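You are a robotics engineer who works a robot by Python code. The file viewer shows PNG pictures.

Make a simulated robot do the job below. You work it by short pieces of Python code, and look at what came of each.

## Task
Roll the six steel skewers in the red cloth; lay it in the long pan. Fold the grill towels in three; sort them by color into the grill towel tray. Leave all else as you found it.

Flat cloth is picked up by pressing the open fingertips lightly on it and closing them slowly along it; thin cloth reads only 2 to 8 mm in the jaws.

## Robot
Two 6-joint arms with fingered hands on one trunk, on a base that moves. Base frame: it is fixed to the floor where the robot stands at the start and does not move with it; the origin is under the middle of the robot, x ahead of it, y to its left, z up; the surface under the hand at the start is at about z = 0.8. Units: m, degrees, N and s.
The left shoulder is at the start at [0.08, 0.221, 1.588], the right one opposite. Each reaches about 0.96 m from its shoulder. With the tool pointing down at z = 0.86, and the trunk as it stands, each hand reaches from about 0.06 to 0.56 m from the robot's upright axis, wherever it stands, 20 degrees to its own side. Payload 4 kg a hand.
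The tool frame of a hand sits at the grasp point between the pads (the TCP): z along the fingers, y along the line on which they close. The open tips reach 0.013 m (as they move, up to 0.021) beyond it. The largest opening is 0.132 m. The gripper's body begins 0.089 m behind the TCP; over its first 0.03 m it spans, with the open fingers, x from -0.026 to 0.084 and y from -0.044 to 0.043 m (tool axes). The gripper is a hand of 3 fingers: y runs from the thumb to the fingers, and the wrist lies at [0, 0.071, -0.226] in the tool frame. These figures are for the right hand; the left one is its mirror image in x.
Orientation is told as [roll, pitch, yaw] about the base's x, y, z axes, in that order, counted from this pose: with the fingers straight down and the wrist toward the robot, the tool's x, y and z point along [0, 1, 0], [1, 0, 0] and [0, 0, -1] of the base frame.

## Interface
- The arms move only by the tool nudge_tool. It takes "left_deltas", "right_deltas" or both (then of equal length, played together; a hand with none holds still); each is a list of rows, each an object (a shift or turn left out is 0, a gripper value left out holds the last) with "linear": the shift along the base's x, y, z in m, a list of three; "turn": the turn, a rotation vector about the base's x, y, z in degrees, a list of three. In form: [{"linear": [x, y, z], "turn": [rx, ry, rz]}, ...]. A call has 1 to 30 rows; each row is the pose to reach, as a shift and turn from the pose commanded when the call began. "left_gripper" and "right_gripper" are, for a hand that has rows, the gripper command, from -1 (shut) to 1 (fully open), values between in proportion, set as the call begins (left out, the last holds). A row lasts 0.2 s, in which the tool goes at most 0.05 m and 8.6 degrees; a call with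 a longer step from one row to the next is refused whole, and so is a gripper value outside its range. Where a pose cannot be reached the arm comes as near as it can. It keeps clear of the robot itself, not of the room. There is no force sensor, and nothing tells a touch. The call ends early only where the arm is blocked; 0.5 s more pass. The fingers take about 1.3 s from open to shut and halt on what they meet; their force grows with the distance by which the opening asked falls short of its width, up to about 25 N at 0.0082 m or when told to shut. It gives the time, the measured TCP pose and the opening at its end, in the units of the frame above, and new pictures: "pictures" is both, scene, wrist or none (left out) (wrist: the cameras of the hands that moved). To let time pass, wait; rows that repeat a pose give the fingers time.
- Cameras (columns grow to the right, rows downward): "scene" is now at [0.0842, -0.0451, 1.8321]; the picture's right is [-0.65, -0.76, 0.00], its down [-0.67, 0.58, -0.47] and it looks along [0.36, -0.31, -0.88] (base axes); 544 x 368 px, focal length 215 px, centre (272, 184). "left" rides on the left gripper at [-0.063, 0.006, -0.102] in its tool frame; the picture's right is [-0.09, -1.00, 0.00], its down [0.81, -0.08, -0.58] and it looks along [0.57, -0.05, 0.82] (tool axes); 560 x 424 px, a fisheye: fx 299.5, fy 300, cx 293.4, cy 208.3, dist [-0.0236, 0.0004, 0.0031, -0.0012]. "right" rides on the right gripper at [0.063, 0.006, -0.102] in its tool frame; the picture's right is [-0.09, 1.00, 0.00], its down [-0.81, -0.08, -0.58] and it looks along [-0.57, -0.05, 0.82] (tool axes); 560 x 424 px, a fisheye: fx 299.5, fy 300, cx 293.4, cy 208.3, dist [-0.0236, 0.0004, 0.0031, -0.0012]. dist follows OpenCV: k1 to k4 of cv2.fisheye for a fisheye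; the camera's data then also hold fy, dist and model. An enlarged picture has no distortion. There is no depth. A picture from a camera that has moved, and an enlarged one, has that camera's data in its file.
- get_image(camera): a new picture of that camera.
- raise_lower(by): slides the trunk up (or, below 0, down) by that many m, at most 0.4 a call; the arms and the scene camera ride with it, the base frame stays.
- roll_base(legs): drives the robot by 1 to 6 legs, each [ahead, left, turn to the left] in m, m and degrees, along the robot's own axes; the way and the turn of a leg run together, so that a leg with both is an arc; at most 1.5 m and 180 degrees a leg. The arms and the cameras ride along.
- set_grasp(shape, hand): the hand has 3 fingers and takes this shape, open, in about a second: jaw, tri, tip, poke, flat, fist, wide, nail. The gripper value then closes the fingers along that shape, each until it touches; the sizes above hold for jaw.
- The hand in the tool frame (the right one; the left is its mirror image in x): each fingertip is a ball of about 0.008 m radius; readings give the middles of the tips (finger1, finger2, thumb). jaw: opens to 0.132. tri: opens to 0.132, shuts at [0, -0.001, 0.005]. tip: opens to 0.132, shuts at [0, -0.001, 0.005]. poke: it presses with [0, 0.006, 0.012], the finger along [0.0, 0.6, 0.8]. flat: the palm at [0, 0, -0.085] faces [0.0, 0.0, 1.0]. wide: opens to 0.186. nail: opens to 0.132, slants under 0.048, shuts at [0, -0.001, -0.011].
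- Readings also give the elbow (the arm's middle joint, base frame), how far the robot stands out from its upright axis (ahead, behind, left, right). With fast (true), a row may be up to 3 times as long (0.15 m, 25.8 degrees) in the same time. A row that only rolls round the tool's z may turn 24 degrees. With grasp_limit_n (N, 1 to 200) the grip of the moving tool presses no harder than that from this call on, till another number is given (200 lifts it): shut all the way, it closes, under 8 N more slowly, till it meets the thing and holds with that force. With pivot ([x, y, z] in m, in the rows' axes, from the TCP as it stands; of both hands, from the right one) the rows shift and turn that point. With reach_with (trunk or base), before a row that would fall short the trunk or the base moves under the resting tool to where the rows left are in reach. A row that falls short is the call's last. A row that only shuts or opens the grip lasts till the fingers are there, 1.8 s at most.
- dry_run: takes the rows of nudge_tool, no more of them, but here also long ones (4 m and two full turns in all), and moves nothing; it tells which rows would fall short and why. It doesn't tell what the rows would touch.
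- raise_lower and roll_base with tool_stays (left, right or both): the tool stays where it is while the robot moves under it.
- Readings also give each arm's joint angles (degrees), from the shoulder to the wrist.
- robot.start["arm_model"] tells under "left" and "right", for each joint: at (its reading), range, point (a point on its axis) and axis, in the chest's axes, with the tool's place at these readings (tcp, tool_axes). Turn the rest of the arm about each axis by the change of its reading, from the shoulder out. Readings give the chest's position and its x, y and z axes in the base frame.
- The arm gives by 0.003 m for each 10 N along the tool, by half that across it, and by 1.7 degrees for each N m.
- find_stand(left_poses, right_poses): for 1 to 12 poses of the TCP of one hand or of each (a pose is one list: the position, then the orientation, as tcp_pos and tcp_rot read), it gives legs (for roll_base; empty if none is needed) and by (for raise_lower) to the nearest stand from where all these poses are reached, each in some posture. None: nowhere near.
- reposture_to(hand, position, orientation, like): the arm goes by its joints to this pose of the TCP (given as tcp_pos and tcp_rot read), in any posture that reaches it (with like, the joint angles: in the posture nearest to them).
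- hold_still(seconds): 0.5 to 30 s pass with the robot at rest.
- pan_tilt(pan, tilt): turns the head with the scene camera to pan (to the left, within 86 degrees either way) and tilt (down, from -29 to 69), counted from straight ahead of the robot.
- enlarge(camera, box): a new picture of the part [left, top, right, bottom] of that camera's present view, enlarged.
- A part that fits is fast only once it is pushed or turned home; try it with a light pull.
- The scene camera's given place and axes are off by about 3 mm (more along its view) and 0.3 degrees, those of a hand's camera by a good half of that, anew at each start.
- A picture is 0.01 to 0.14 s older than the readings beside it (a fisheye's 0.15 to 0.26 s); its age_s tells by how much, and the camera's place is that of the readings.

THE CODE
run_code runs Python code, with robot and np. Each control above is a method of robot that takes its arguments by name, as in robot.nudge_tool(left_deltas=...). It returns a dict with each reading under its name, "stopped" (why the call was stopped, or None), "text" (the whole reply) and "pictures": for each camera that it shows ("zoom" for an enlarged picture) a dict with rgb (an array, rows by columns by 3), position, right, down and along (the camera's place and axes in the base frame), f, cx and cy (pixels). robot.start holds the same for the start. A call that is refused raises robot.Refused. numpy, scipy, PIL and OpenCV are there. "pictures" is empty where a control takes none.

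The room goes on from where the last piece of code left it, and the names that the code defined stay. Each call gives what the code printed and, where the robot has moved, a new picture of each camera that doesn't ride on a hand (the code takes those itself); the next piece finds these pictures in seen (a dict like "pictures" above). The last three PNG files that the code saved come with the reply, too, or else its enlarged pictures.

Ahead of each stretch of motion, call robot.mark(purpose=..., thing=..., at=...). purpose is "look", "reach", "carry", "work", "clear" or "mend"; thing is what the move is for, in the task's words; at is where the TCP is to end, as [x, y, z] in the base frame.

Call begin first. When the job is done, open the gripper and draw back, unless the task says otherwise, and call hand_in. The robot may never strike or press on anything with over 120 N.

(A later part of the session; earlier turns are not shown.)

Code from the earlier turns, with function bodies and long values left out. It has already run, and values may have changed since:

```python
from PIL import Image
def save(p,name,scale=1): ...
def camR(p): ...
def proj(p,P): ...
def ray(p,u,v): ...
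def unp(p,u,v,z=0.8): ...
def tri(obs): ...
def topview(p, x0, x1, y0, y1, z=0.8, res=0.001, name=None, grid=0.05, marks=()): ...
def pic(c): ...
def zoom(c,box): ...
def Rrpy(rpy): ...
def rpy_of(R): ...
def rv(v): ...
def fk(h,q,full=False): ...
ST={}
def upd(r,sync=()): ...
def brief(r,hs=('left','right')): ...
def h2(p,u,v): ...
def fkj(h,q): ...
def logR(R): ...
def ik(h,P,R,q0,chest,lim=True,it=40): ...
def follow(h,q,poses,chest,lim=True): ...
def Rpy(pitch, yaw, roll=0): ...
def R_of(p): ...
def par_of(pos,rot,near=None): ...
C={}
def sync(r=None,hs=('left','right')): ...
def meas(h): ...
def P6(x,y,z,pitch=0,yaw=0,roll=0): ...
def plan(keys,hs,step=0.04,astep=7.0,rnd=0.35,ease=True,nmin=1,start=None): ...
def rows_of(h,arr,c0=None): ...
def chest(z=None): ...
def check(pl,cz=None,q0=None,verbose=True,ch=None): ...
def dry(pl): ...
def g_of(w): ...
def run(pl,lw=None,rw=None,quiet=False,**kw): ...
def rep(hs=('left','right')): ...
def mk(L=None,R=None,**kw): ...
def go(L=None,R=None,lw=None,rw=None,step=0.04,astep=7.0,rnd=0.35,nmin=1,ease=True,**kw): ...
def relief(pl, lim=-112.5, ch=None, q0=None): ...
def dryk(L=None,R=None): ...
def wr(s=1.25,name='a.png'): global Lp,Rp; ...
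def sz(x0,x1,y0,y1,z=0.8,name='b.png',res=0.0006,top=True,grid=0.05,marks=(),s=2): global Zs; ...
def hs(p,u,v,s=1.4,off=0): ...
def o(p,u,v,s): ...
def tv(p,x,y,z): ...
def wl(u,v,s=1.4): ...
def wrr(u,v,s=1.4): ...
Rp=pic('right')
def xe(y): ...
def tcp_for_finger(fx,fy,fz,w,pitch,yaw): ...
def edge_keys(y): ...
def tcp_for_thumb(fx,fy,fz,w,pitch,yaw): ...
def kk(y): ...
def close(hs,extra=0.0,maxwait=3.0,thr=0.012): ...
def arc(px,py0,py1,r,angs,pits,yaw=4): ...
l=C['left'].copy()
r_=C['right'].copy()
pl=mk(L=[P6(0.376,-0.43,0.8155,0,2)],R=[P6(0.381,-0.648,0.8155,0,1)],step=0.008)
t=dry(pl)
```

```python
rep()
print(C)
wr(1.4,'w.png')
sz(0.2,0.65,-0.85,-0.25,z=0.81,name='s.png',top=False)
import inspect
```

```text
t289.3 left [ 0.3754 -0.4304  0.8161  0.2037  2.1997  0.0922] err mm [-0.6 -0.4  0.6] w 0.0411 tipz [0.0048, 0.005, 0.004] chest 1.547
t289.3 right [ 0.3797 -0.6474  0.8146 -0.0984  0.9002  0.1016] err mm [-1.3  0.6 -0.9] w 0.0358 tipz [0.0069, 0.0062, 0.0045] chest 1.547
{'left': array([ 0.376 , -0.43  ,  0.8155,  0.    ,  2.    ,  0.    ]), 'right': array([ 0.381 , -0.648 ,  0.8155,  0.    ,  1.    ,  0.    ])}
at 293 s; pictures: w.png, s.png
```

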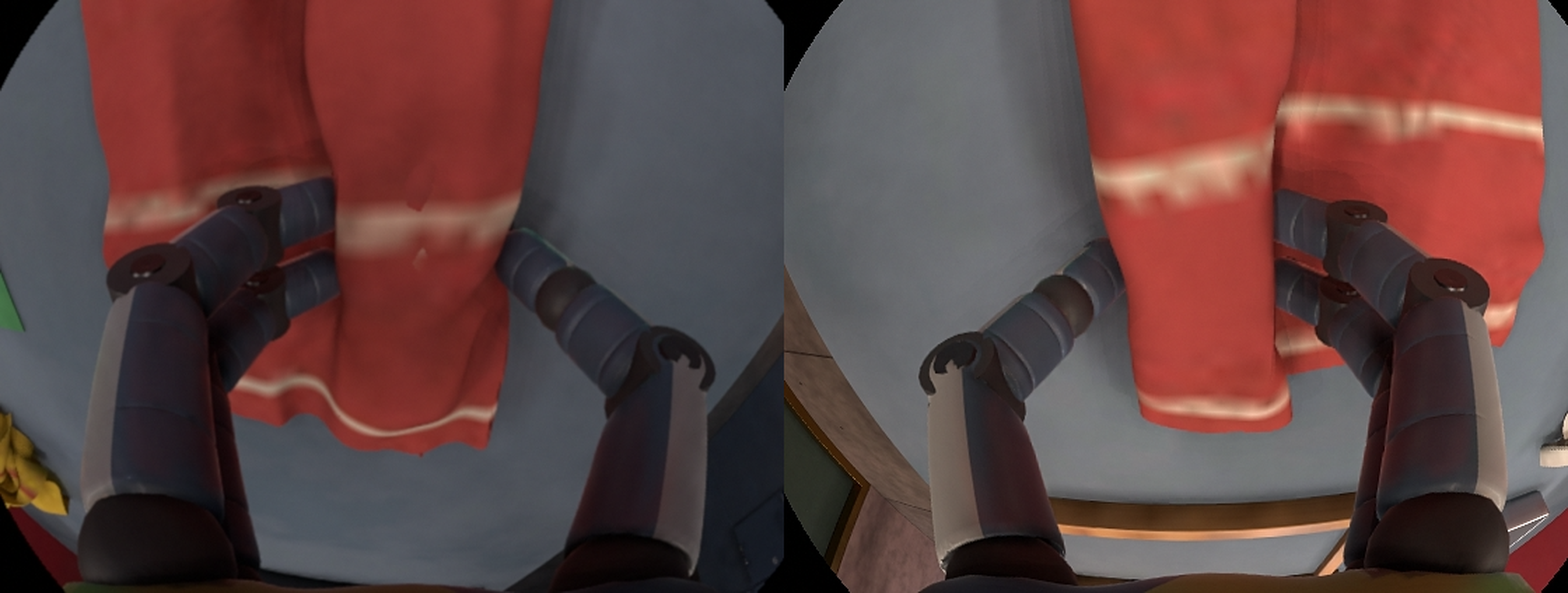

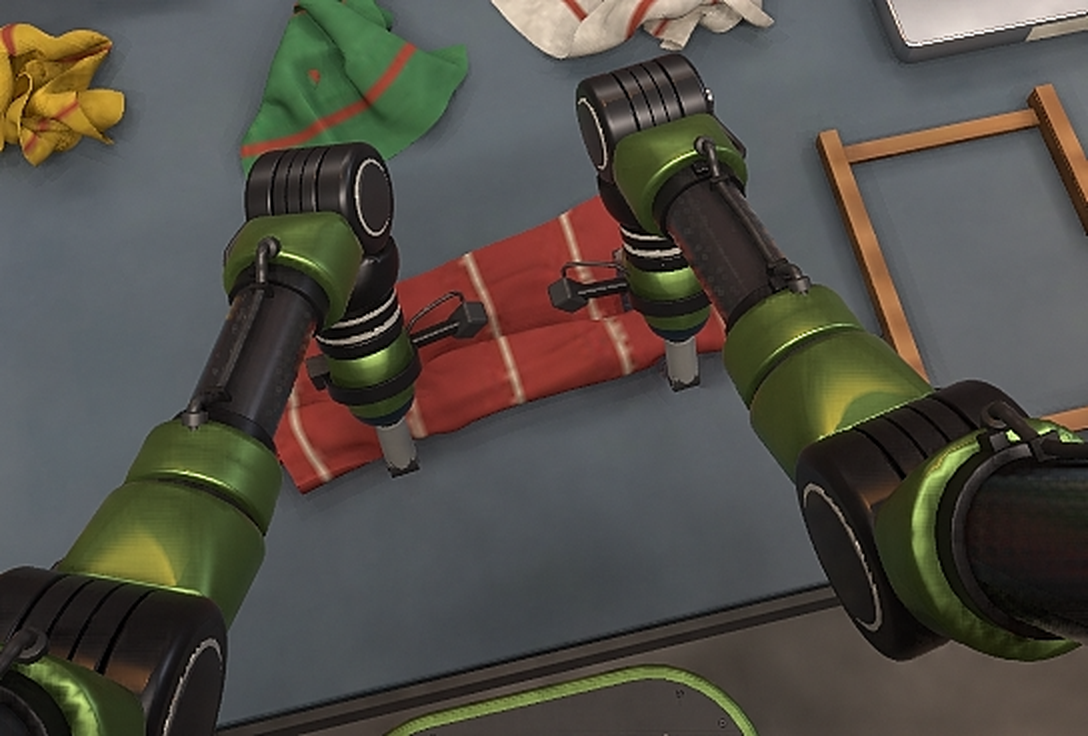

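```python
L0=C['left'].copy();R0=C['right'].copy()
pl=mk(L=[L0+[-0.005,0,0.045,0,0,0]],R=[R0+[-0.005,0,0.045,0,0,0]],step=0.012,nmin=5)
pl=relief(pl,-113.5); check(pl); print(pl['left'][-1],pl['right'][-1]); d=dry(pl); print(d); assert 'short' not in d
robot.mark(purpose='work',thing='red cloth with the six steel skewers',at=list(pl['right'][-1][:3]))
run(pl)
wr(1.4,'w.png')
sz(0.2,0.65,-0.85,-0.25,z=0.81,name='s.png',top=False)
```

```text
left n 5 bad [] min [ -23.    5.    0.   62.   18. -113.   27.] max [ -21.   11.    0.   76.   19. -108.   31.] maxstep 6.0
right n 5 bad [] min [ -10.    0.    0.   62.    3. -113.    5.] max [  -9.   10.    0.   83.    3. -113.    6.] maxstep 7.0
[ 0.371  -0.43    0.8605 -3.6866  2.      0.    ] [ 0.376  -0.648   0.8605 -9.9589  1.      0.    ]
every row is in reach
left fingertips at the last pose, as now bent (base frame): [[0.397, -0.441, 0.858], [0.397, -0.417, 0.858], [0.339, -0.432, 0.856]]
right fingertips at the last pose, as now bent (base frame): [[0.401, -0.634, 0.858], [0.401, -0.658, 0.858], [0.348, -0.647, 0.851]]
t297.2 left [ 0.3716 -0.43    0.8611 -3.5013  2.198   0.0344] err mm [0.6 0.  0.6] w 0.0410 tipz [0.0048, 0.005, 0.004] chest 1.547
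t297.2 right [ 0.375  -0.6455  0.8601 -9.702   0.9803 -0.0319] err mm [-1.   2.5 -0.4] w 0.0359 tipz [0.0062, 0.0062, 0.0045] chest 1.547
at 298 s; pictures: scene, w.png, s.png
```

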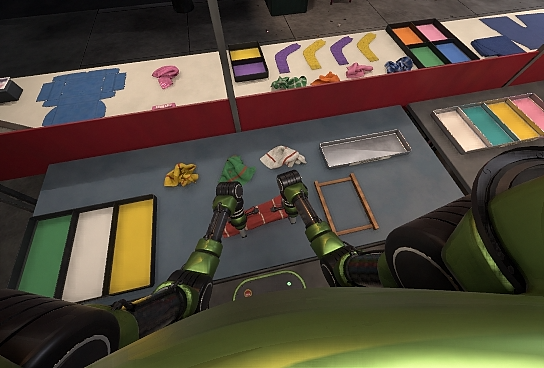

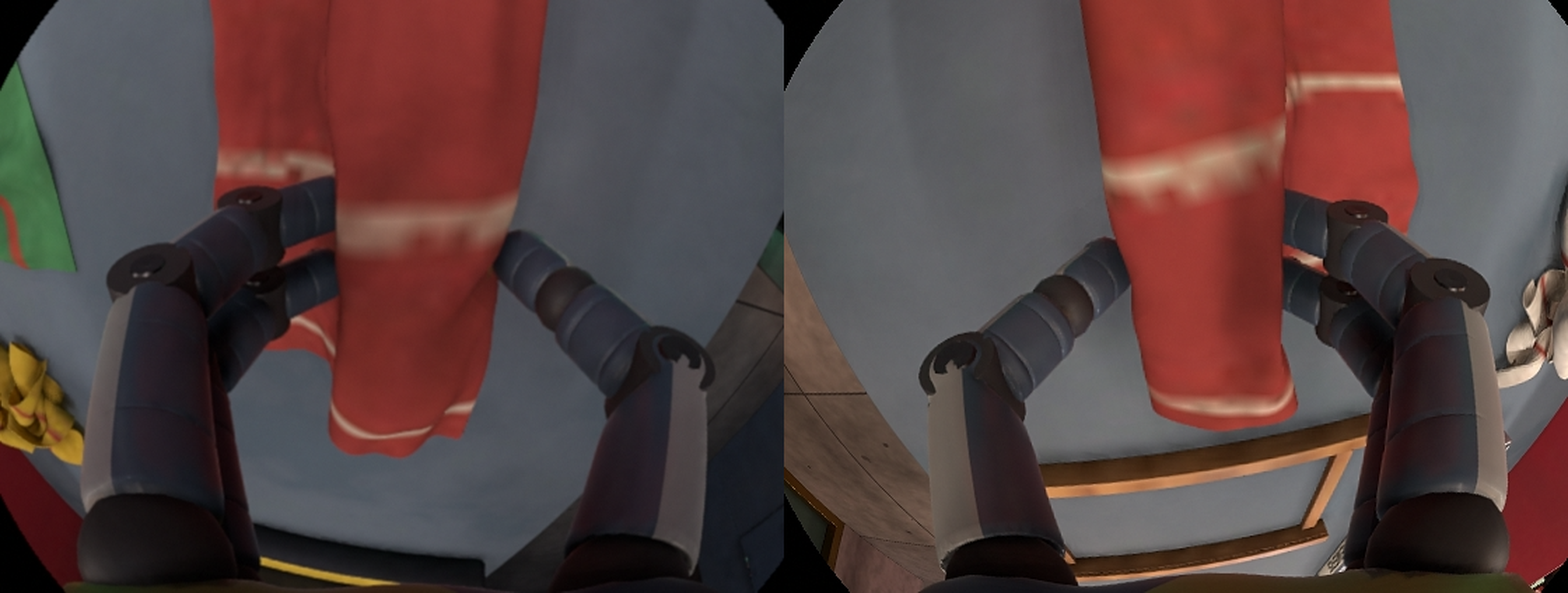

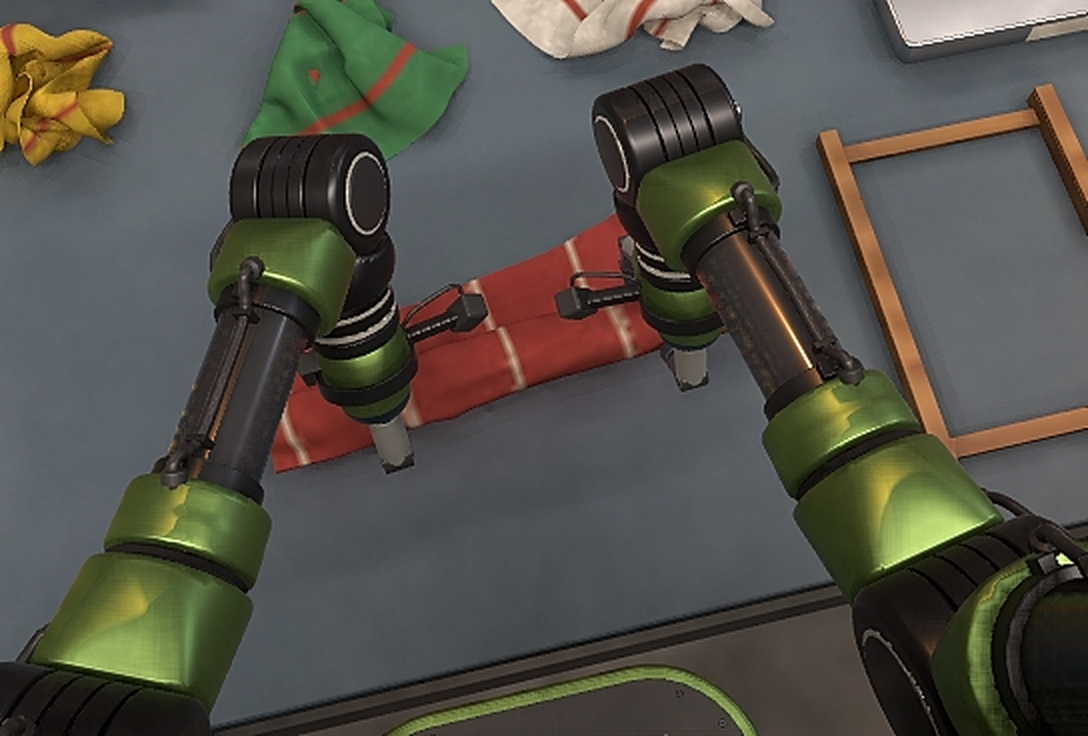

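```python
for x,z in [(0.36,0.96),(0.33,0.96),(0.39,0.96),(0.42,0.96),(0.40,0.88),(0.45,0.83),(0.47,0.82),(0.49,0.82)]:
    pl=mk(L=[P6(x,-0.43,z,0,2)],R=[P6(x+0.005,-0.648,z,0,1)],step=0.03)
    pl=relief(pl,-113.5); print(x,z,pl['left'][-1][3].round(1),pl['right'][-1][3].round(1)); check(pl)
```

```text
0.36 0.96 -23.6 -26.6
left n 5 bad [] min [ -30.   -8.    0.   83.   11. -113.   32.] max [ -24.    2.    0.  109.   17. -113.   39.] maxstep 9.0
right n 5 bad [] min [ -12.  -13.    0.   88.    1. -113.    6.] max [ -10.   -2.    0.  113.    3. -113.    7.] maxstep 8.0
0.33 0.96 -22.3 -25.6
left n 5 bad [] min [ -32.  -12.    0.   84.   12. -113.   33.] max [ -24.    2.    0.  112.   17. -113.   42.] maxstep 10.0
right n 5 bad [] min [ -12.  -17.    0.   89.    2. -113.    6.] max [ -10.   -3.    0.  116.    3. -113.    8.] maxstep 9.0
0.39 0.96 -24.1 -26.9
left n 5 bad [] min [ -27.   -5.    0.   82.   10. -113.   32.] max [ -23.    3.    0.  105.   17. -113.   36.] maxstep 8.0
right n 5 bad [] min [ -11.   -9.    0.   87.    1. -113.    6.] max [ -10.   -1.    0.  108.    3. -113.    7.] maxstep 7.0
0.42 0.96 -24.2 -26.8
left n 5 bad [] min [ -25.   -1.    0.   81.    9. -113.   32.] max [ -23.    4.    0.  101.   17. -113.   33.] maxstep 7.0
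right n 5 bad [] min [ -10.   -4.    0.   87.    1. -113.    6.] max [ -10.   -1.    0.  104.    3. -113.    6.] maxstep 6.0
0.4 0.88 -8.0 -13.1
left n 2 bad [] min [ -22.    6.    0.   78.   16. -113.   30.] max [ -22.    6.    0.   79.   17. -113.   31.] maxstep 1.0
right n 2 bad [] min [ -10.    1.    0.   83.    2. -113.    6.] max [ -10.    2.    0.   84.    3. -113.    6.] maxstep 1.0
0.45 0.83 0.0 0.0
left n 4 bad [] min [ -21.    9.    0.   42.   15. -113.   22.] max [ -18.   25.    0.   71.   17. -104.   29.] maxstep 12.0
right n 4 bad [] min [ -10.    4.    0.   41.    3. -113.    4.] max [  -9.   25.    0.   77.    3. -107.    5.] maxstep 15.0
0.47 0.82 0.0 0.0
left n 5 bad [] min [ -22.    8.    0.   25.   14. -112.   19.] max [-17.  33.   0.  71.  17. -96.  29.] maxstep 16.0
right n 5 bad [] min [ -10.    4.    0.   21.    2. -113.    3.] max [ -8.  35.   0.  77.   3. -97.   5.] maxstep 19.0
0.49 0.82 0.0 0.0
left n 6 bad [(5, np.float64(0.0122))] min [ -22.    8.    0.    4.   14. -113.   16.] max [-16.  44.   0.  72.  17. -87.  29.] maxstep 24.0
right n 6 bad [(5, np.float64(0.0107))] min [ -10.    4.    0.    2.    2. -113.    2.] max [ -8.  48.   0.  78.   3. -85.   5.] maxstep 31.0
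at 298 s; pictures: none, as the robot has not moved
```

```python
pl=mk(L=[P6(0.355,-0.43,0.91,-17,2),P6(0.335,-0.43,0.948,-24,2)],R=[P6(0.36,-0.648,0.91,-19,1),P6(0.34,-0.648,0.948,-24.5,1)],step=0.018)
pl=relief(pl,-113.5); check(pl); print(pl['left'][-1],pl['right'][-1]); d=dry(pl); assert 'short' not in d
robot.mark(purpose='work',thing='red cloth with the six steel skewers',at=list(pl['right'][-1][:3]))
run(pl)
wr(1.4,'w.png')
sz(0.2,0.65,-0.85,-0.25,z=0.86,name='s.png',top=False)
```

```text
left n 7 bad [] min [ -33.  -12.    0.   81.   11. -113.   32.] max [ -23.    3.    0.  110.   17. -110.   41.] maxstep 7.0
right n 7 bad [] min [ -12.  -16.    0.   86.    2. -113.    6.] max [ -10.   -2.    0.  113.    3. -113.    8.] maxstep 6.0
[  0.335  -0.43    0.948 -24.      2.      0.   ] [  0.34   -0.648   0.948 -24.5     1.      0.   ]
t303.7 left [  0.3357  -0.4301   0.9498 -23.7236   2.1383  -0.1472] err mm [ 0.7 -0.1  1.8] w 0.0001 tipz [0.0045, 0.0036, 0.0021] chest 1.5471
t303.7 right [  0.3397  -0.6483   0.9471 -24.5031   0.9167   0.0162] err mm [-0.3 -0.3 -0.9] w 0.0001 tipz [0.0029, 0.0042, 0.0017] chest 1.5471
at 304 s; pictures: scene, w.png, s.png
```

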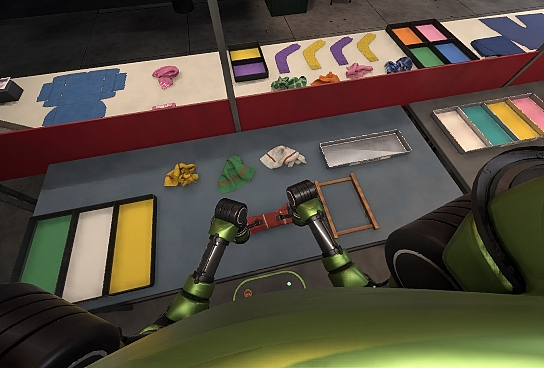

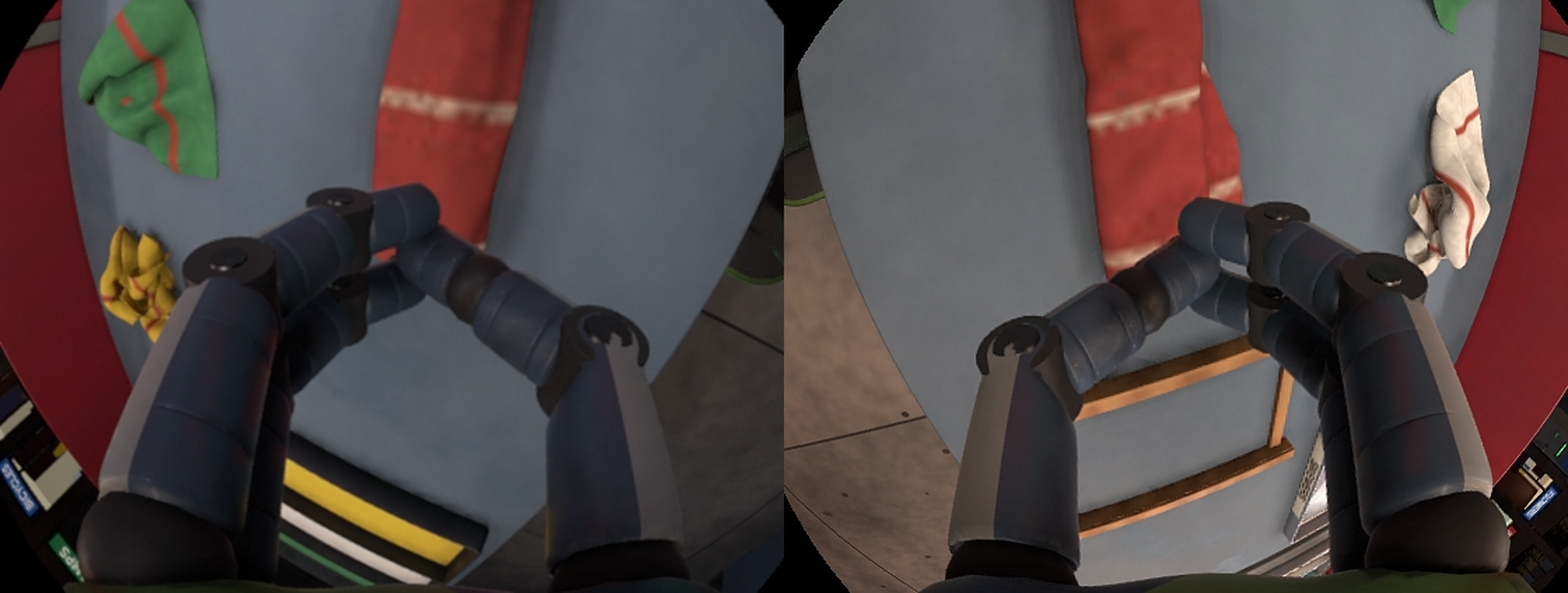

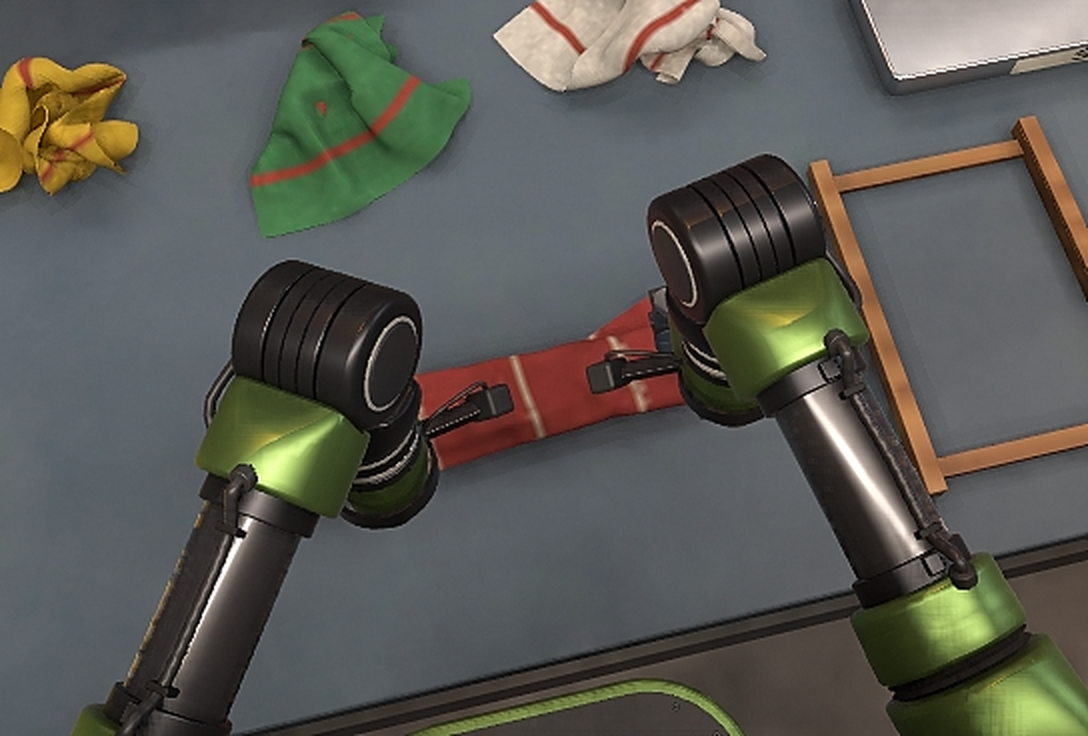

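```python
a=zoom('left',[150,0,450,230]); save(a,'a.png',1.5)
b=zoom('right',[120,0,420,230]); save(b,'b.png',1.5)
sz(0.25,0.55,-0.8,-0.28,z=0.82,name='s.png',res=0.0005)
print(ST['left_fingertips'],ST['right_fingertips'])
```

```text
[[-0.0119, 0.0008, 0.0045], [0.012, 0.0016, 0.0036], [-0.0001, -0.0037, 0.0021]] [[0.0121, 0.0027, 0.0029], [-0.0123, 0.0034, 0.0042], [0.0004, -0.0034, 0.0017]]
at 304 s; pictures: a.png, b.png, s.png
```

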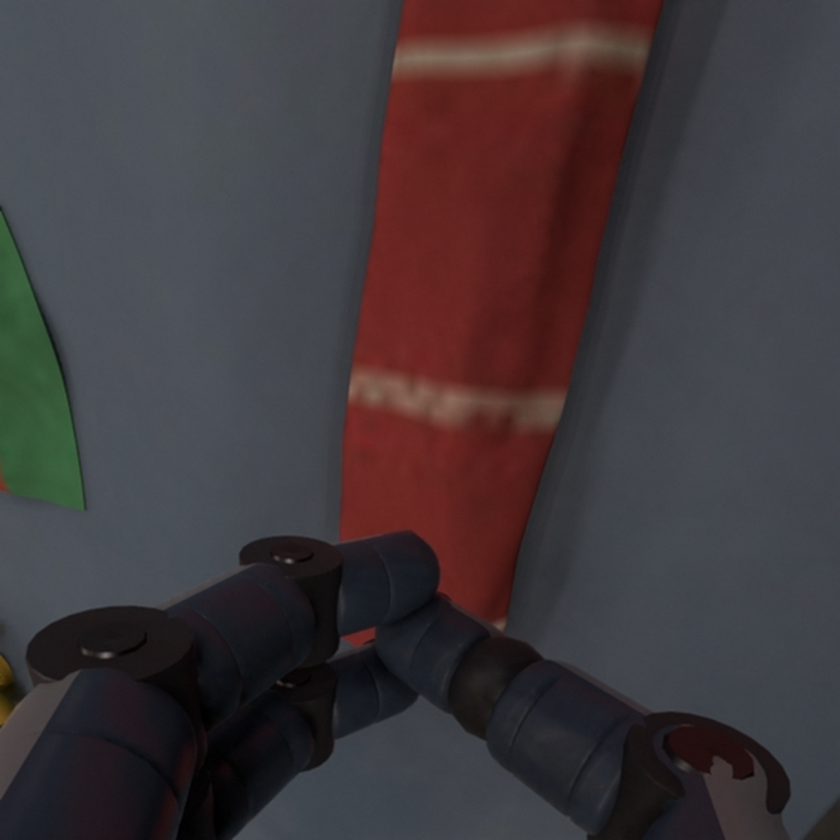

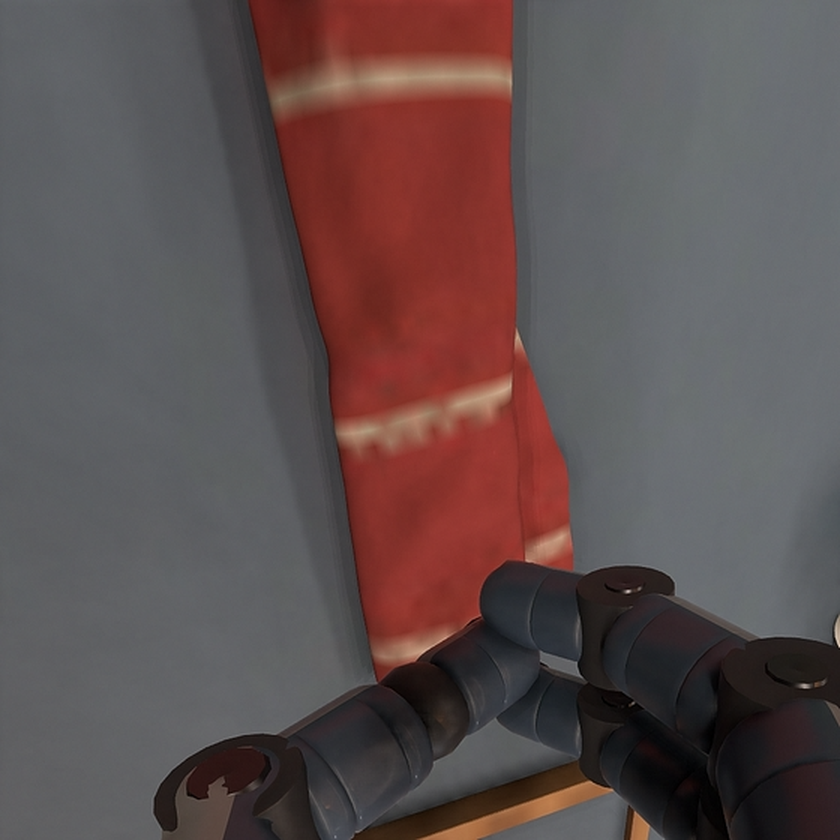

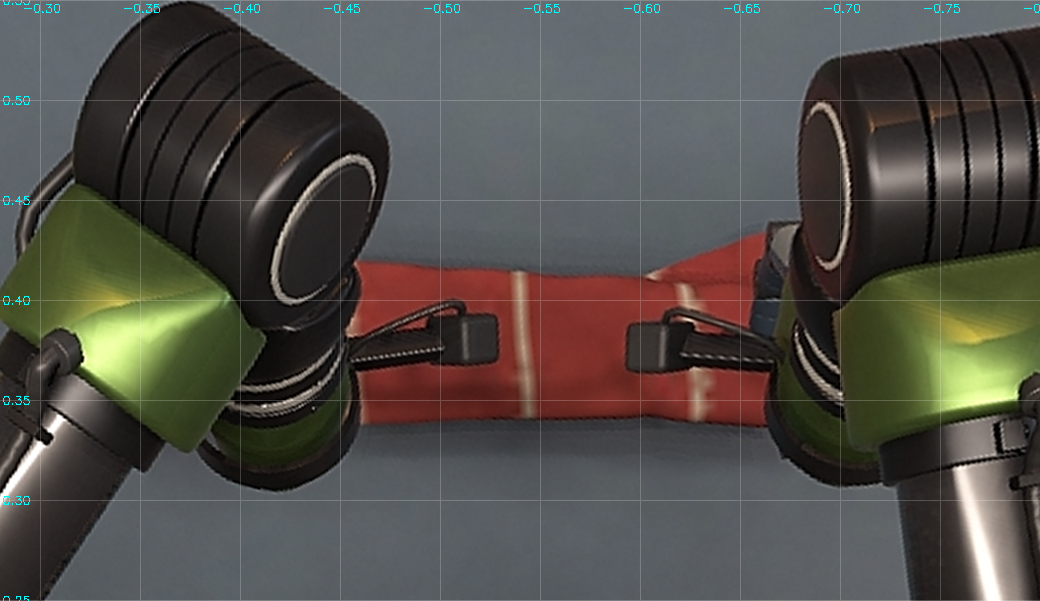

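```python
def reach(h,fx,fy,z,pitch,yaw,cz,roll=0,seeds=None):
    # pose relative to the base axis
    best=None
    sg=1 if h=='right' else -1
    for q0 in seeds or ([sg*-10,10,0,70,0,-100,sg*10],[sg*-10,30,0,40,0,-80,sg*-160],[sg*-10,30,0,40,0,-80,sg*160],[sg*-10,30,0,40,0,-80,sg*-90],[sg*-10,30,0,40,0,-80,sg*90]):
        q,e=ik(h,[fx,fy,z],R_of(P6(0,0,0,pitch,yaw,roll)),q0,(0,0,cz,0),it=80)
        if best is None or e<best[1]: best=(q,e)
    return best
for yaw in (0,180):
  for fx in (0.41,0.55,0.66,0.71):
    for cz in (1.40,1.47,1.547):
        ok=[p for p in range(-50,51,10) if reach('right',fx,-0.12,0.815,p,yaw,cz)[1]<0.001]
        ok2=[p for p in range(-50,51,10) if reach('right',fx,-0.12,0.92,p,yaw,cz)[1]<0.001]
        print(yaw,fx,cz,'z.815',ok[:1],ok[-1:],'z.92',ok2[:1],ok2[-1:])
```

```text
0 0.41 1.4 z.815 [-50] [-30] z.92 [-50] [-40]
0 0.41 1.47 z.815 [-50] [-20] z.92 [-50] [-30]
0 0.41 1.547 z.815 [-50] [10] z.92 [-50] [-20]
0 0.55 1.4 z.815 [-50] [-30] z.92 [-50] [-40]
0 0.55 1.47 z.815 [-50] [0] z.92 [-50] [-30]
0 0.55 1.547 z.815 [-50] [-10] z.92 [-50] [-20]
0 0.66 1.4 z.815 [-50] [-10] z.92 [-50] [-40]
0 0.66 1.47 z.815 [-50] [-20] z.92 [-50] [-10]
0 0.66 1.547 z.815 [-50] [-40] z.92 [-50] [-20]
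0 0.71 1.4 z.815 [-50] [-20] z.92 [-50] [-10]
0 0.71 1.47 z.815 [-50] [-40] z.92 [-50] [-20]
0 0.71 1.547 z.815 [] [] z.92 [-50] [-30]
180 0.41 1.4 z.815 [-50] [50] z.92 [-50] [40]
180 0.41 1.47 z.815 [-50] [50] z.92 [-50] [50]
180 0.41 1.547 z.815 [-50] [50] z.92 [-50] [50]
180 0.55 1.4 z.815 [-50] [50] z.92 [-50] [50]
180 0.55 1.47 z.815 [-50] [40] z.92 [-50] [50]
180 0.55 1.547 z.815 [-50] [20] z.92 [-50] [40]
180 0.66 1.4 z.815 [-50] [20] z.92 [-50] [30]
180 0.66 1.47 z.815 [-50] [10] z.92 [-50] [30]
180 0.66 1.547 z.815 [-30] [-10] z.92 [-50] [20]
180 0.71 1.4 z.815 [-50] [10] z.92 [-50] [20]
180 0.71 1.47 z.815 [-50] [0] z.92 [-50] [10]
180 0.71 1.547 z.815 [] [] z.92 [-50] [0]
at 304 s; pictures: none, as the robot has not moved
```

```python
robot.mark(purpose='mend',thing='red cloth roll: regrip after it slipped',at=[0.375,-0.70,0.90])
upd(robot.roll_base(legs=[[0,-0.05,0]])); sync(); print(ST['robot x, y, heading'],C)
pl=mk(L=[P6(0.36,-0.36,0.95,-15,-70),P6(0.375,-0.35,0.93,-3,-130),P6(0.378,-0.355,0.885,0,-176,-12)],
      R=[P6(0.35,-0.73,0.95,-15,70),P6(0.37,-0.73,0.93,-3,130),P6(0.378,-0.715,0.885,0,176,12)],step=0.04,astep=8)
pl=relief(pl,-113.5); check(pl); d=dry(pl); print(d)
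for h in pl: 
    R_=R_of(pl[h][-1]); cam=pl[h][-1][:3]+R_@np.array([0.063*(1 if h=='right' else -1),0.006,-0.102]); print(h,cam)
```

```text
[-0.0342, -0.5145, -4.0] {'left': array([  0.3326,  -0.4834,   0.9486, -23.7124,   2.1608,   0.1363]), 'right': array([  0.3354,  -0.7004,   0.9466, -24.4992,   1.1177,   0.2815])}
left n 24 bad [(23, np.float64(0.0019))] min [ -31.  -19.    0.  103.  -43. -113. -172.] max [  1. -11.   0. 112.   9. -44.  35.] maxstep 16.0
right n 24 bad [(22, np.float64(0.0074)), (23, np.float64(0.0308))] min [ -20.  -15.    0.   99.  -42. -113. -172.] max [ -1. -12.   0. 112.  12. -46.   4.] maxstep 13.0
right hand would fall short: row 24 (row 24: joint 6 at its end (1 is at the shoulder); short by 0.003 m and 4.0 degrees; the last pose is in reach with the trunk moved by -0.2 m; with reach_with the robot looks for a place from which the rows are in reach)
left fingertips at the last pose, as now bent (base frame): [[0.375, -0.341, 0.879], [0.377, -0.364, 0.884], [0.381, -0.352, 0.883]]
right fingertips at the last pose, as now bent (base frame): [[0.374, -0.723, 0.881], [0.376, -0.699, 0.885], [0.381, -0.712, 0.884]]
left [ 0.3676 -0.2727  0.9718]
right [ 0.3676 -0.7973  0.9718]
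at 305 s; pictures: scene
```

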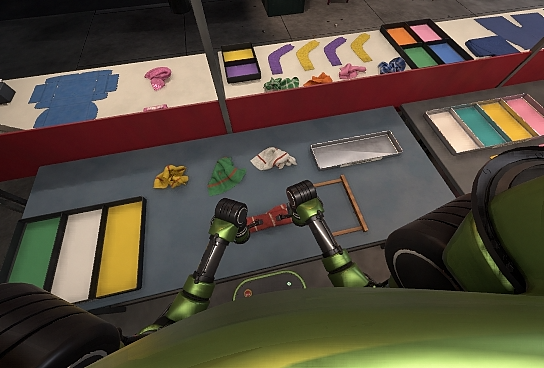

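```python
pl=mk(L=[P6(0.355,-0.39,0.95,-15,-60),P6(0.375,-0.36,0.93,-3,-125),P6(0.378,-0.36,0.885,0,-168,-10)],
      R=[P6(0.35,-0.725,0.95,-15,60),P6(0.37,-0.725,0.93,-3,125),P6(0.378,-0.71,0.885,0,163,10)],step=0.04,astep=8.3)
pl=relief(pl,-113.5); qq=check(pl); d=dry(pl); print(d); assert 'short' not in d
for yl,yr in((-0.43,-0.648),(-0.36,-0.71)):
  for h,y,yw in(('left',yl,-178),('right',yr,178)):
    q,e=ik(h,[0.378,y,0.812],Rpy(0,yw),qq[h],chest(),lim=False); print(h,y,q.round(),e)
robot.mark(purpose='mend',thing='red cloth roll: regrip after it slipped',at=[0.378,-0.71,0.885])
run(pl,lw=0.10,rw=0.10)
wr(1.4,'w.png')
sz(0.25,0.55,-0.8,-0.28,z=0.82,name='s.png',res=0.0005)
```

```text
left n 22 bad [] min [ -32.  -19.    0.  103.  -42. -113. -154.] max [ -4. -11.   0. 111.   9. -46.  35.] maxstep 14.0
right n 22 bad [] min [ -21.  -15.    0.  100.  -42. -113. -154.] max [ -7. -11.   0. 112.  -1. -48.   4.] maxstep 11.0
every row is in reach
left fingertips at the last pose, as now bent (base frame): [[0.373, -0.346, 0.88], [0.378, -0.369, 0.884], [0.381, -0.356, 0.883]]
right fingertips at the last pose, as now bent (base frame): [[0.371, -0.717, 0.881], [0.378, -0.694, 0.884], [0.381, -0.707, 0.884]]
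left -0.43 [ -24.  -11.    0.   84.  -29.  -41. -134.] 2.9349462079438175e-06
right -0.648 [ -23.   -9.    0.   82.  -22.  -38. -145.] 1.1953461190527963e-06
left -0.36 [ -10.  -15.    0.   88.  -18.  -35. -153.] 1.0713512235086935e-07
right -0.71 [ -11.  -11.    0.   84.  -10.  -34. -164.] 7.474588353042347e-05
Traceback (most recent call last):
  File "code100", line 8, in <module>
    run(pl,lw=0.10,rw=0.10)
    ~~~^^^^^^^^^^^^^^^^^^^^
  File "code10", line 68, in run
    r=robot.nudge_tool(**a,**kw); upd(r)
Refused: row 8 steps farther than a row can; nothing moved
at 305 s; pictures: scene
```

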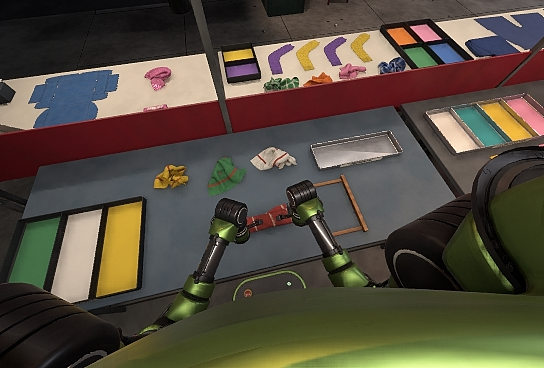

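```python
pl=mk(L=[P6(0.355,-0.39,0.95,-20,-60),P6(0.375,-0.36,0.93,-3,-125),P6(0.378,-0.36,0.885,0,-168,-10)],
      R=[P6(0.35,-0.725,0.95,-22,60),P6(0.37,-0.725,0.93,-3,125),P6(0.378,-0.71,0.885,0,163,10)],step=0.04,astep=7.8)
pl=relief(pl,-113.5); qq=check(pl); d=dry(pl); assert 'short' not in d
run(pl,lw=0.10,rw=0.10)
wr(1.4,'w.png')
sz(0.25,0.55,-0.8,-0.28,z=0.82,name='s.png',res=0.0005)
```

```text
left n 24 bad [] min [ -32.  -19.    0.  103.  -43. -113. -154.] max [ -4. -11.   0. 111.   9. -46.  36.] maxstep 13.0
right n 24 bad [] min [ -22.  -15.    0.  100.  -43. -113. -154.] max [ -7. -13.   0. 112.  -1. -48.   4.] maxstep 10.0
t311.5 left [   0.3772   -0.3559    0.884     0.1926 -167.688    -9.9646] err mm [-0.8  4.1 -1. ] w 0.1002 tipz [0.004, 0.0051, 0.0046] chest 1.5477
t311.5 right [  0.3773  -0.706    0.8862  -0.1545 162.7783   9.9951] err mm [-0.7  4.   1.2] w 0.1001 tipz [0.0058, 0.0051, 0.0036] chest 1.5477
at 311 s; pictures: scene, w.png, s.png
```

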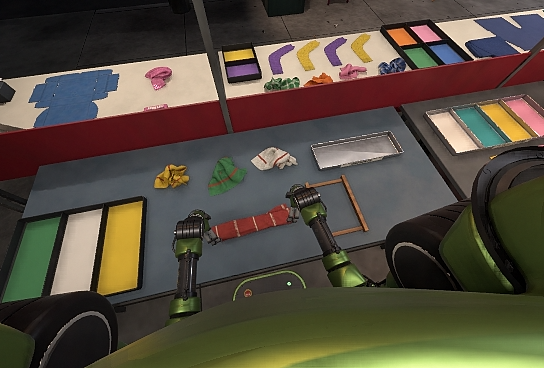

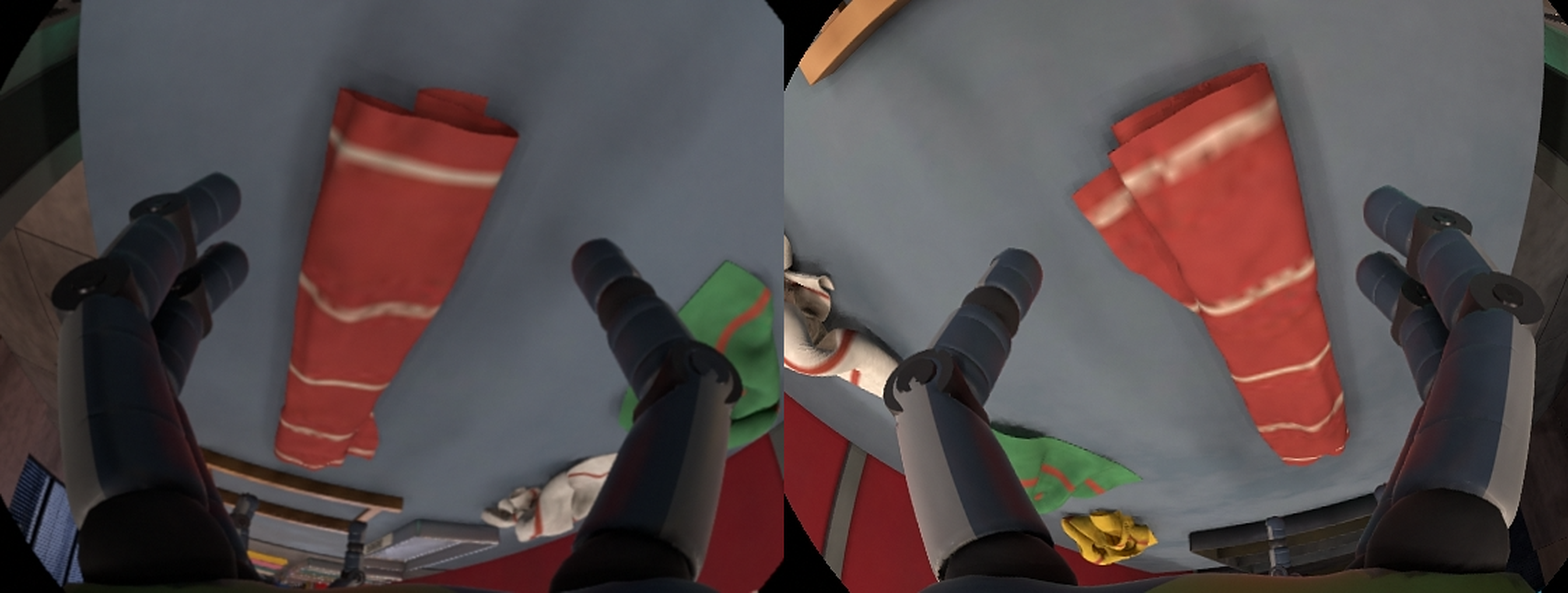

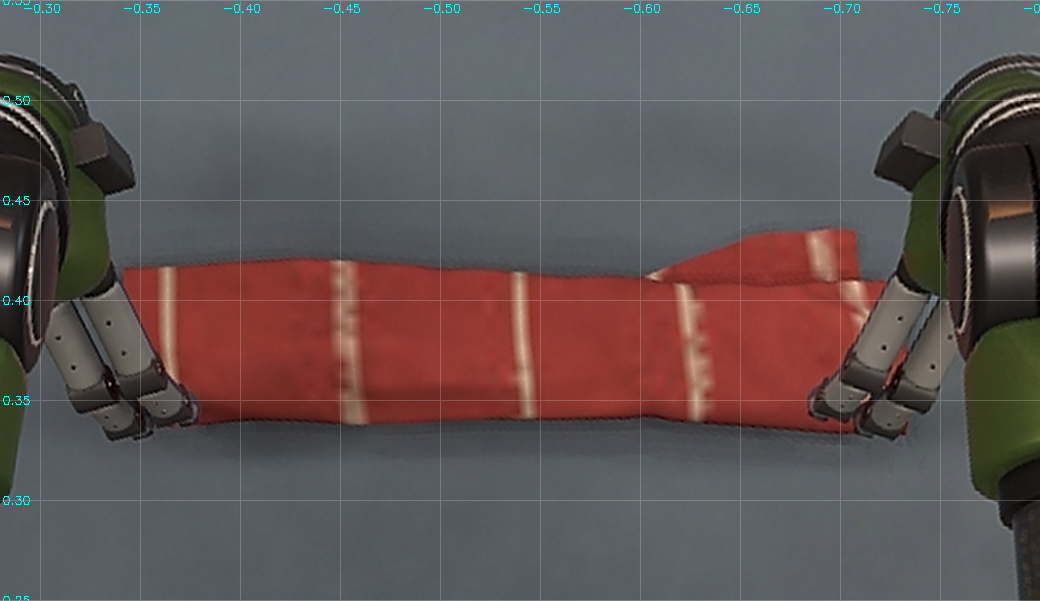

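```python
a=zoom('left',[225,35,385,150]); im=np.clip((a['rgb']/255.)**0.7*255*1.1,0,255).astype(np.uint8); Image.fromarray(im).resize((im.shape[1]*2,im.shape[0]*2),Image.LANCZOS).save('a.png')
b=zoom('right',[190,25,380,230]); im=np.clip((b['rgb']/255.)**0.7*255*1.1,0,255).astype(np.uint8); Image.fromarray(im).resize((im.shape[1]*2,im.shape[0]*2),Image.LANCZOS).save('b.png')
```

```text
at 311 s; pictures: a.png, b.png
```

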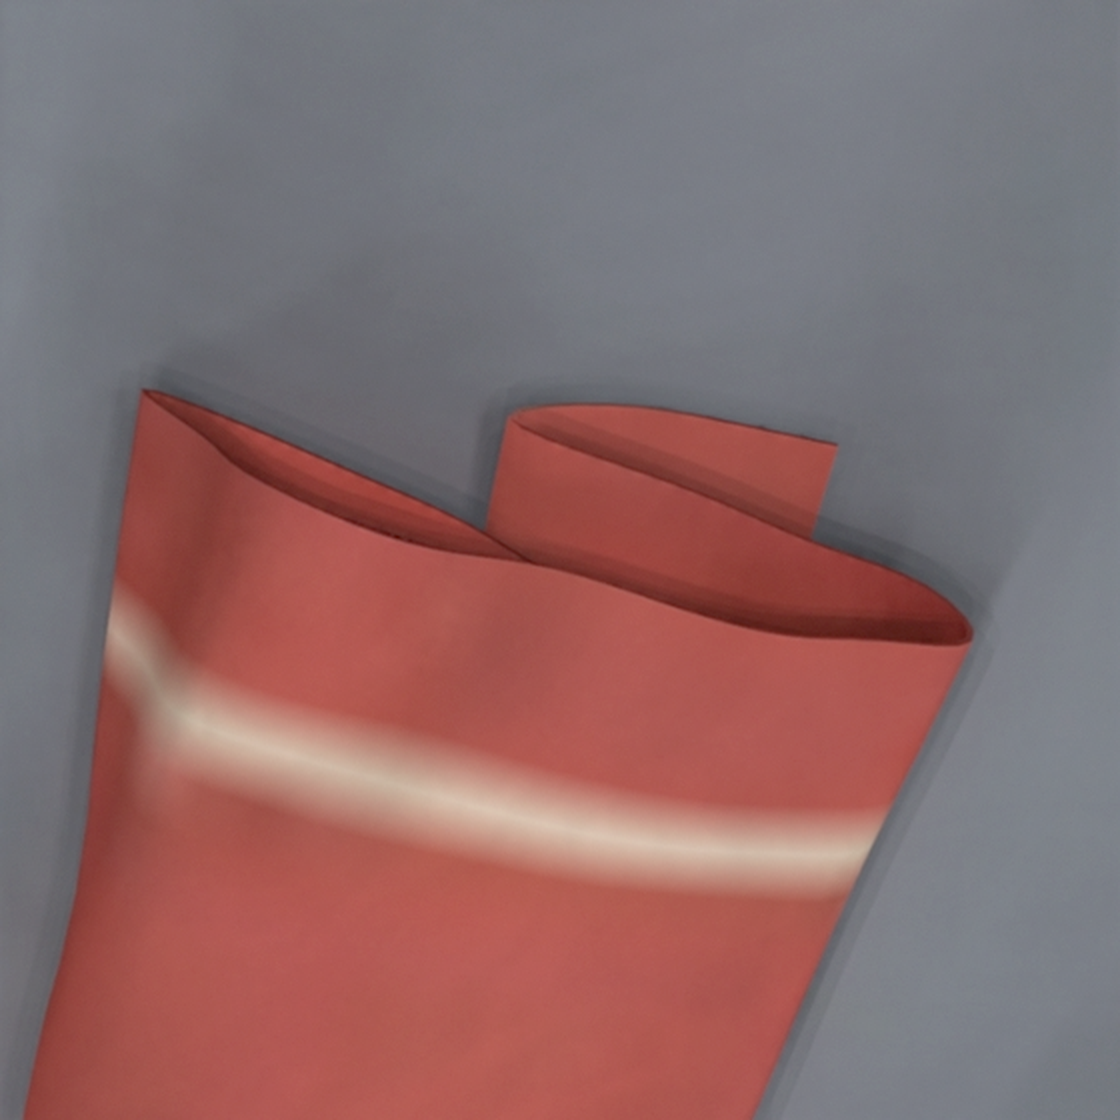

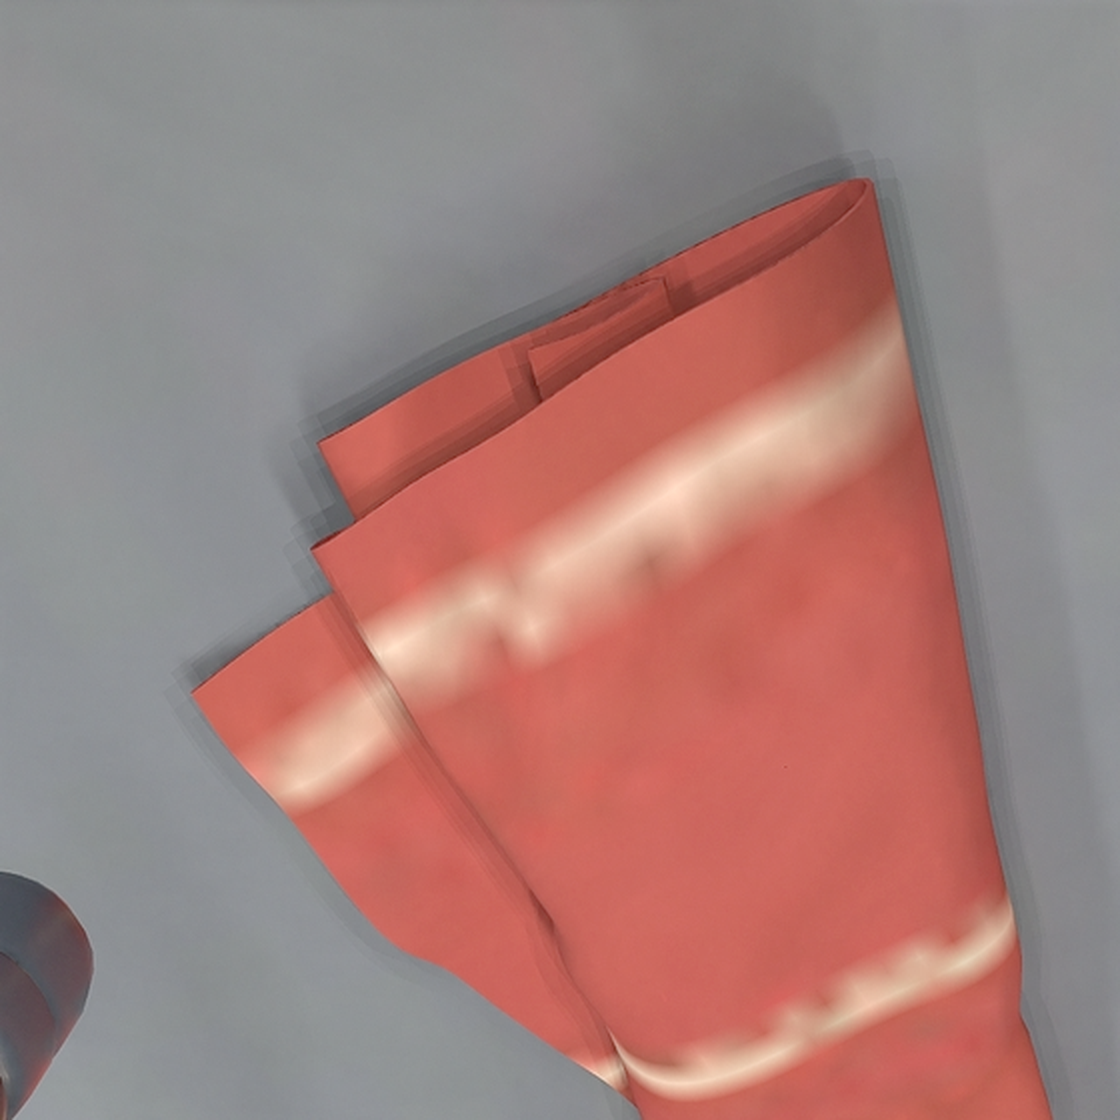

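```python
topview(Lp,0.30,0.46,-0.56,-0.32,z=0.808,res=0.0004,name=None); 
for nm,p,pts in (('L',Lp,[(300,272),(440,308),(341,88),(519,133)]),('R',Rp,[(1198-784,305),(1314-784,260),(1110-784,152),(1267-784,64)])):
    print(nm,[unp(p,u/1.4,v/1.4,0.808).round(4) for u,v in pts])
pl=mk(L=[P6(0.376,-0.415,0.865,-1,-178,0),P6(0.376,-0.43,0.835,-1,-180,0),P6(0.376,-0.43,0.8145,-1,-180,0)],
      R=[P6(0.372,-0.665,0.865,-1,178,0),P6(0.372,-0.65,0.835,-1,180,0),P6(0.372,-0.65,0.8145,-1,180,0)],step=0.02,astep=6)
check(pl); d=dry(pl); print(d); assert 'short' not in d
```

```text
L [array([ 0.3358, -0.4472,  0.808 ]), array([ 0.4195, -0.447 ,  0.808 ]), array([ 0.3372, -0.3376,  0.808 ]), array([ 0.4148, -0.3326,  0.808 ])]
R [array([ 0.4079, -0.6121,  0.808 ]), array([ 0.3362, -0.6167,  0.808 ]), array([ 0.4067, -0.7188,  0.808 ]), array([ 0.3303, -0.7297,  0.808 ])]
left n 7 bad [] min [ -25.  -18.    0.   85.  -30.  -47. -150.] max [  -8.  -12.    0.  102.  -11.  -40. -134.] maxstep 6.0
right n 7 bad [] min [ -22.  -15.    0.   84.  -20.  -46. -155.] max [  -8.  -11.    0.   99.   -7.  -36. -149.] maxstep 4.0
every row is in reach
left fingertips at the last pose, as now bent (base frame): [[0.317, -0.415, 0.809], [0.317, -0.439, 0.809], [0.434, -0.426, 0.812]]
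right fingertips at the last pose, as now bent (base frame): [[0.314, -0.659, 0.81], [0.314, -0.635, 0.81], [0.431, -0.647, 0.812]]
at 311 s; pictures: scene
```

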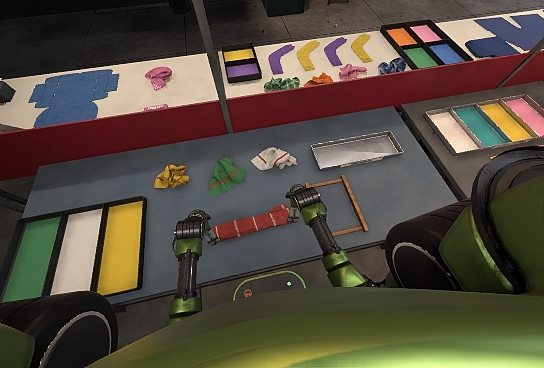

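```python
sync()
pl=mk(L=[P6(0.377,-0.415,0.865,-1,-178,0),P6(0.377,-0.43,0.835,-1,-180,0),P6(0.377,-0.43,0.8142,-1,-180,0)],
      R=[P6(0.372,-0.665,0.865,-1,178,0),P6(0.372,-0.648,0.835,-1,180,0),P6(0.372,-0.648,0.8142,-1,180,0)],step=0.02,astep=6)
d=dry(pl); print(d); assert 'short' not in d
robot.mark(purpose='mend',thing='red cloth roll: regrip after it slipped',at=[0.372,-0.648,0.8142])
run(pl)
wr(1.4,'w.png')
```

```text
every row is in reach
left fingertips at the last pose, as now bent (base frame): [[0.319, -0.418, 0.81], [0.319, -0.442, 0.81], [0.436, -0.431, 0.813]]
right fingertips at the last pose, as now bent (base frame): [[0.314, -0.661, 0.808], [0.314, -0.637, 0.808], [0.431, -0.649, 0.811]]
t313.3 left [   0.3769   -0.4312    0.816    -1.1005 -180.2981    0.0943] err mm [-0.1 -1.2  1.8] w 0.1002 tipz [0.004, 0.0051, 0.0046] chest 1.5477
t313.3 right [  0.3727  -0.6462   0.8144  -0.3984 180.3021   0.3021] err mm [0.7 1.8 0.2] w 0.1001 tipz [0.0058, 0.0051, 0.0036] chest 1.5477
at 313 s; pictures: scene, w.png
```

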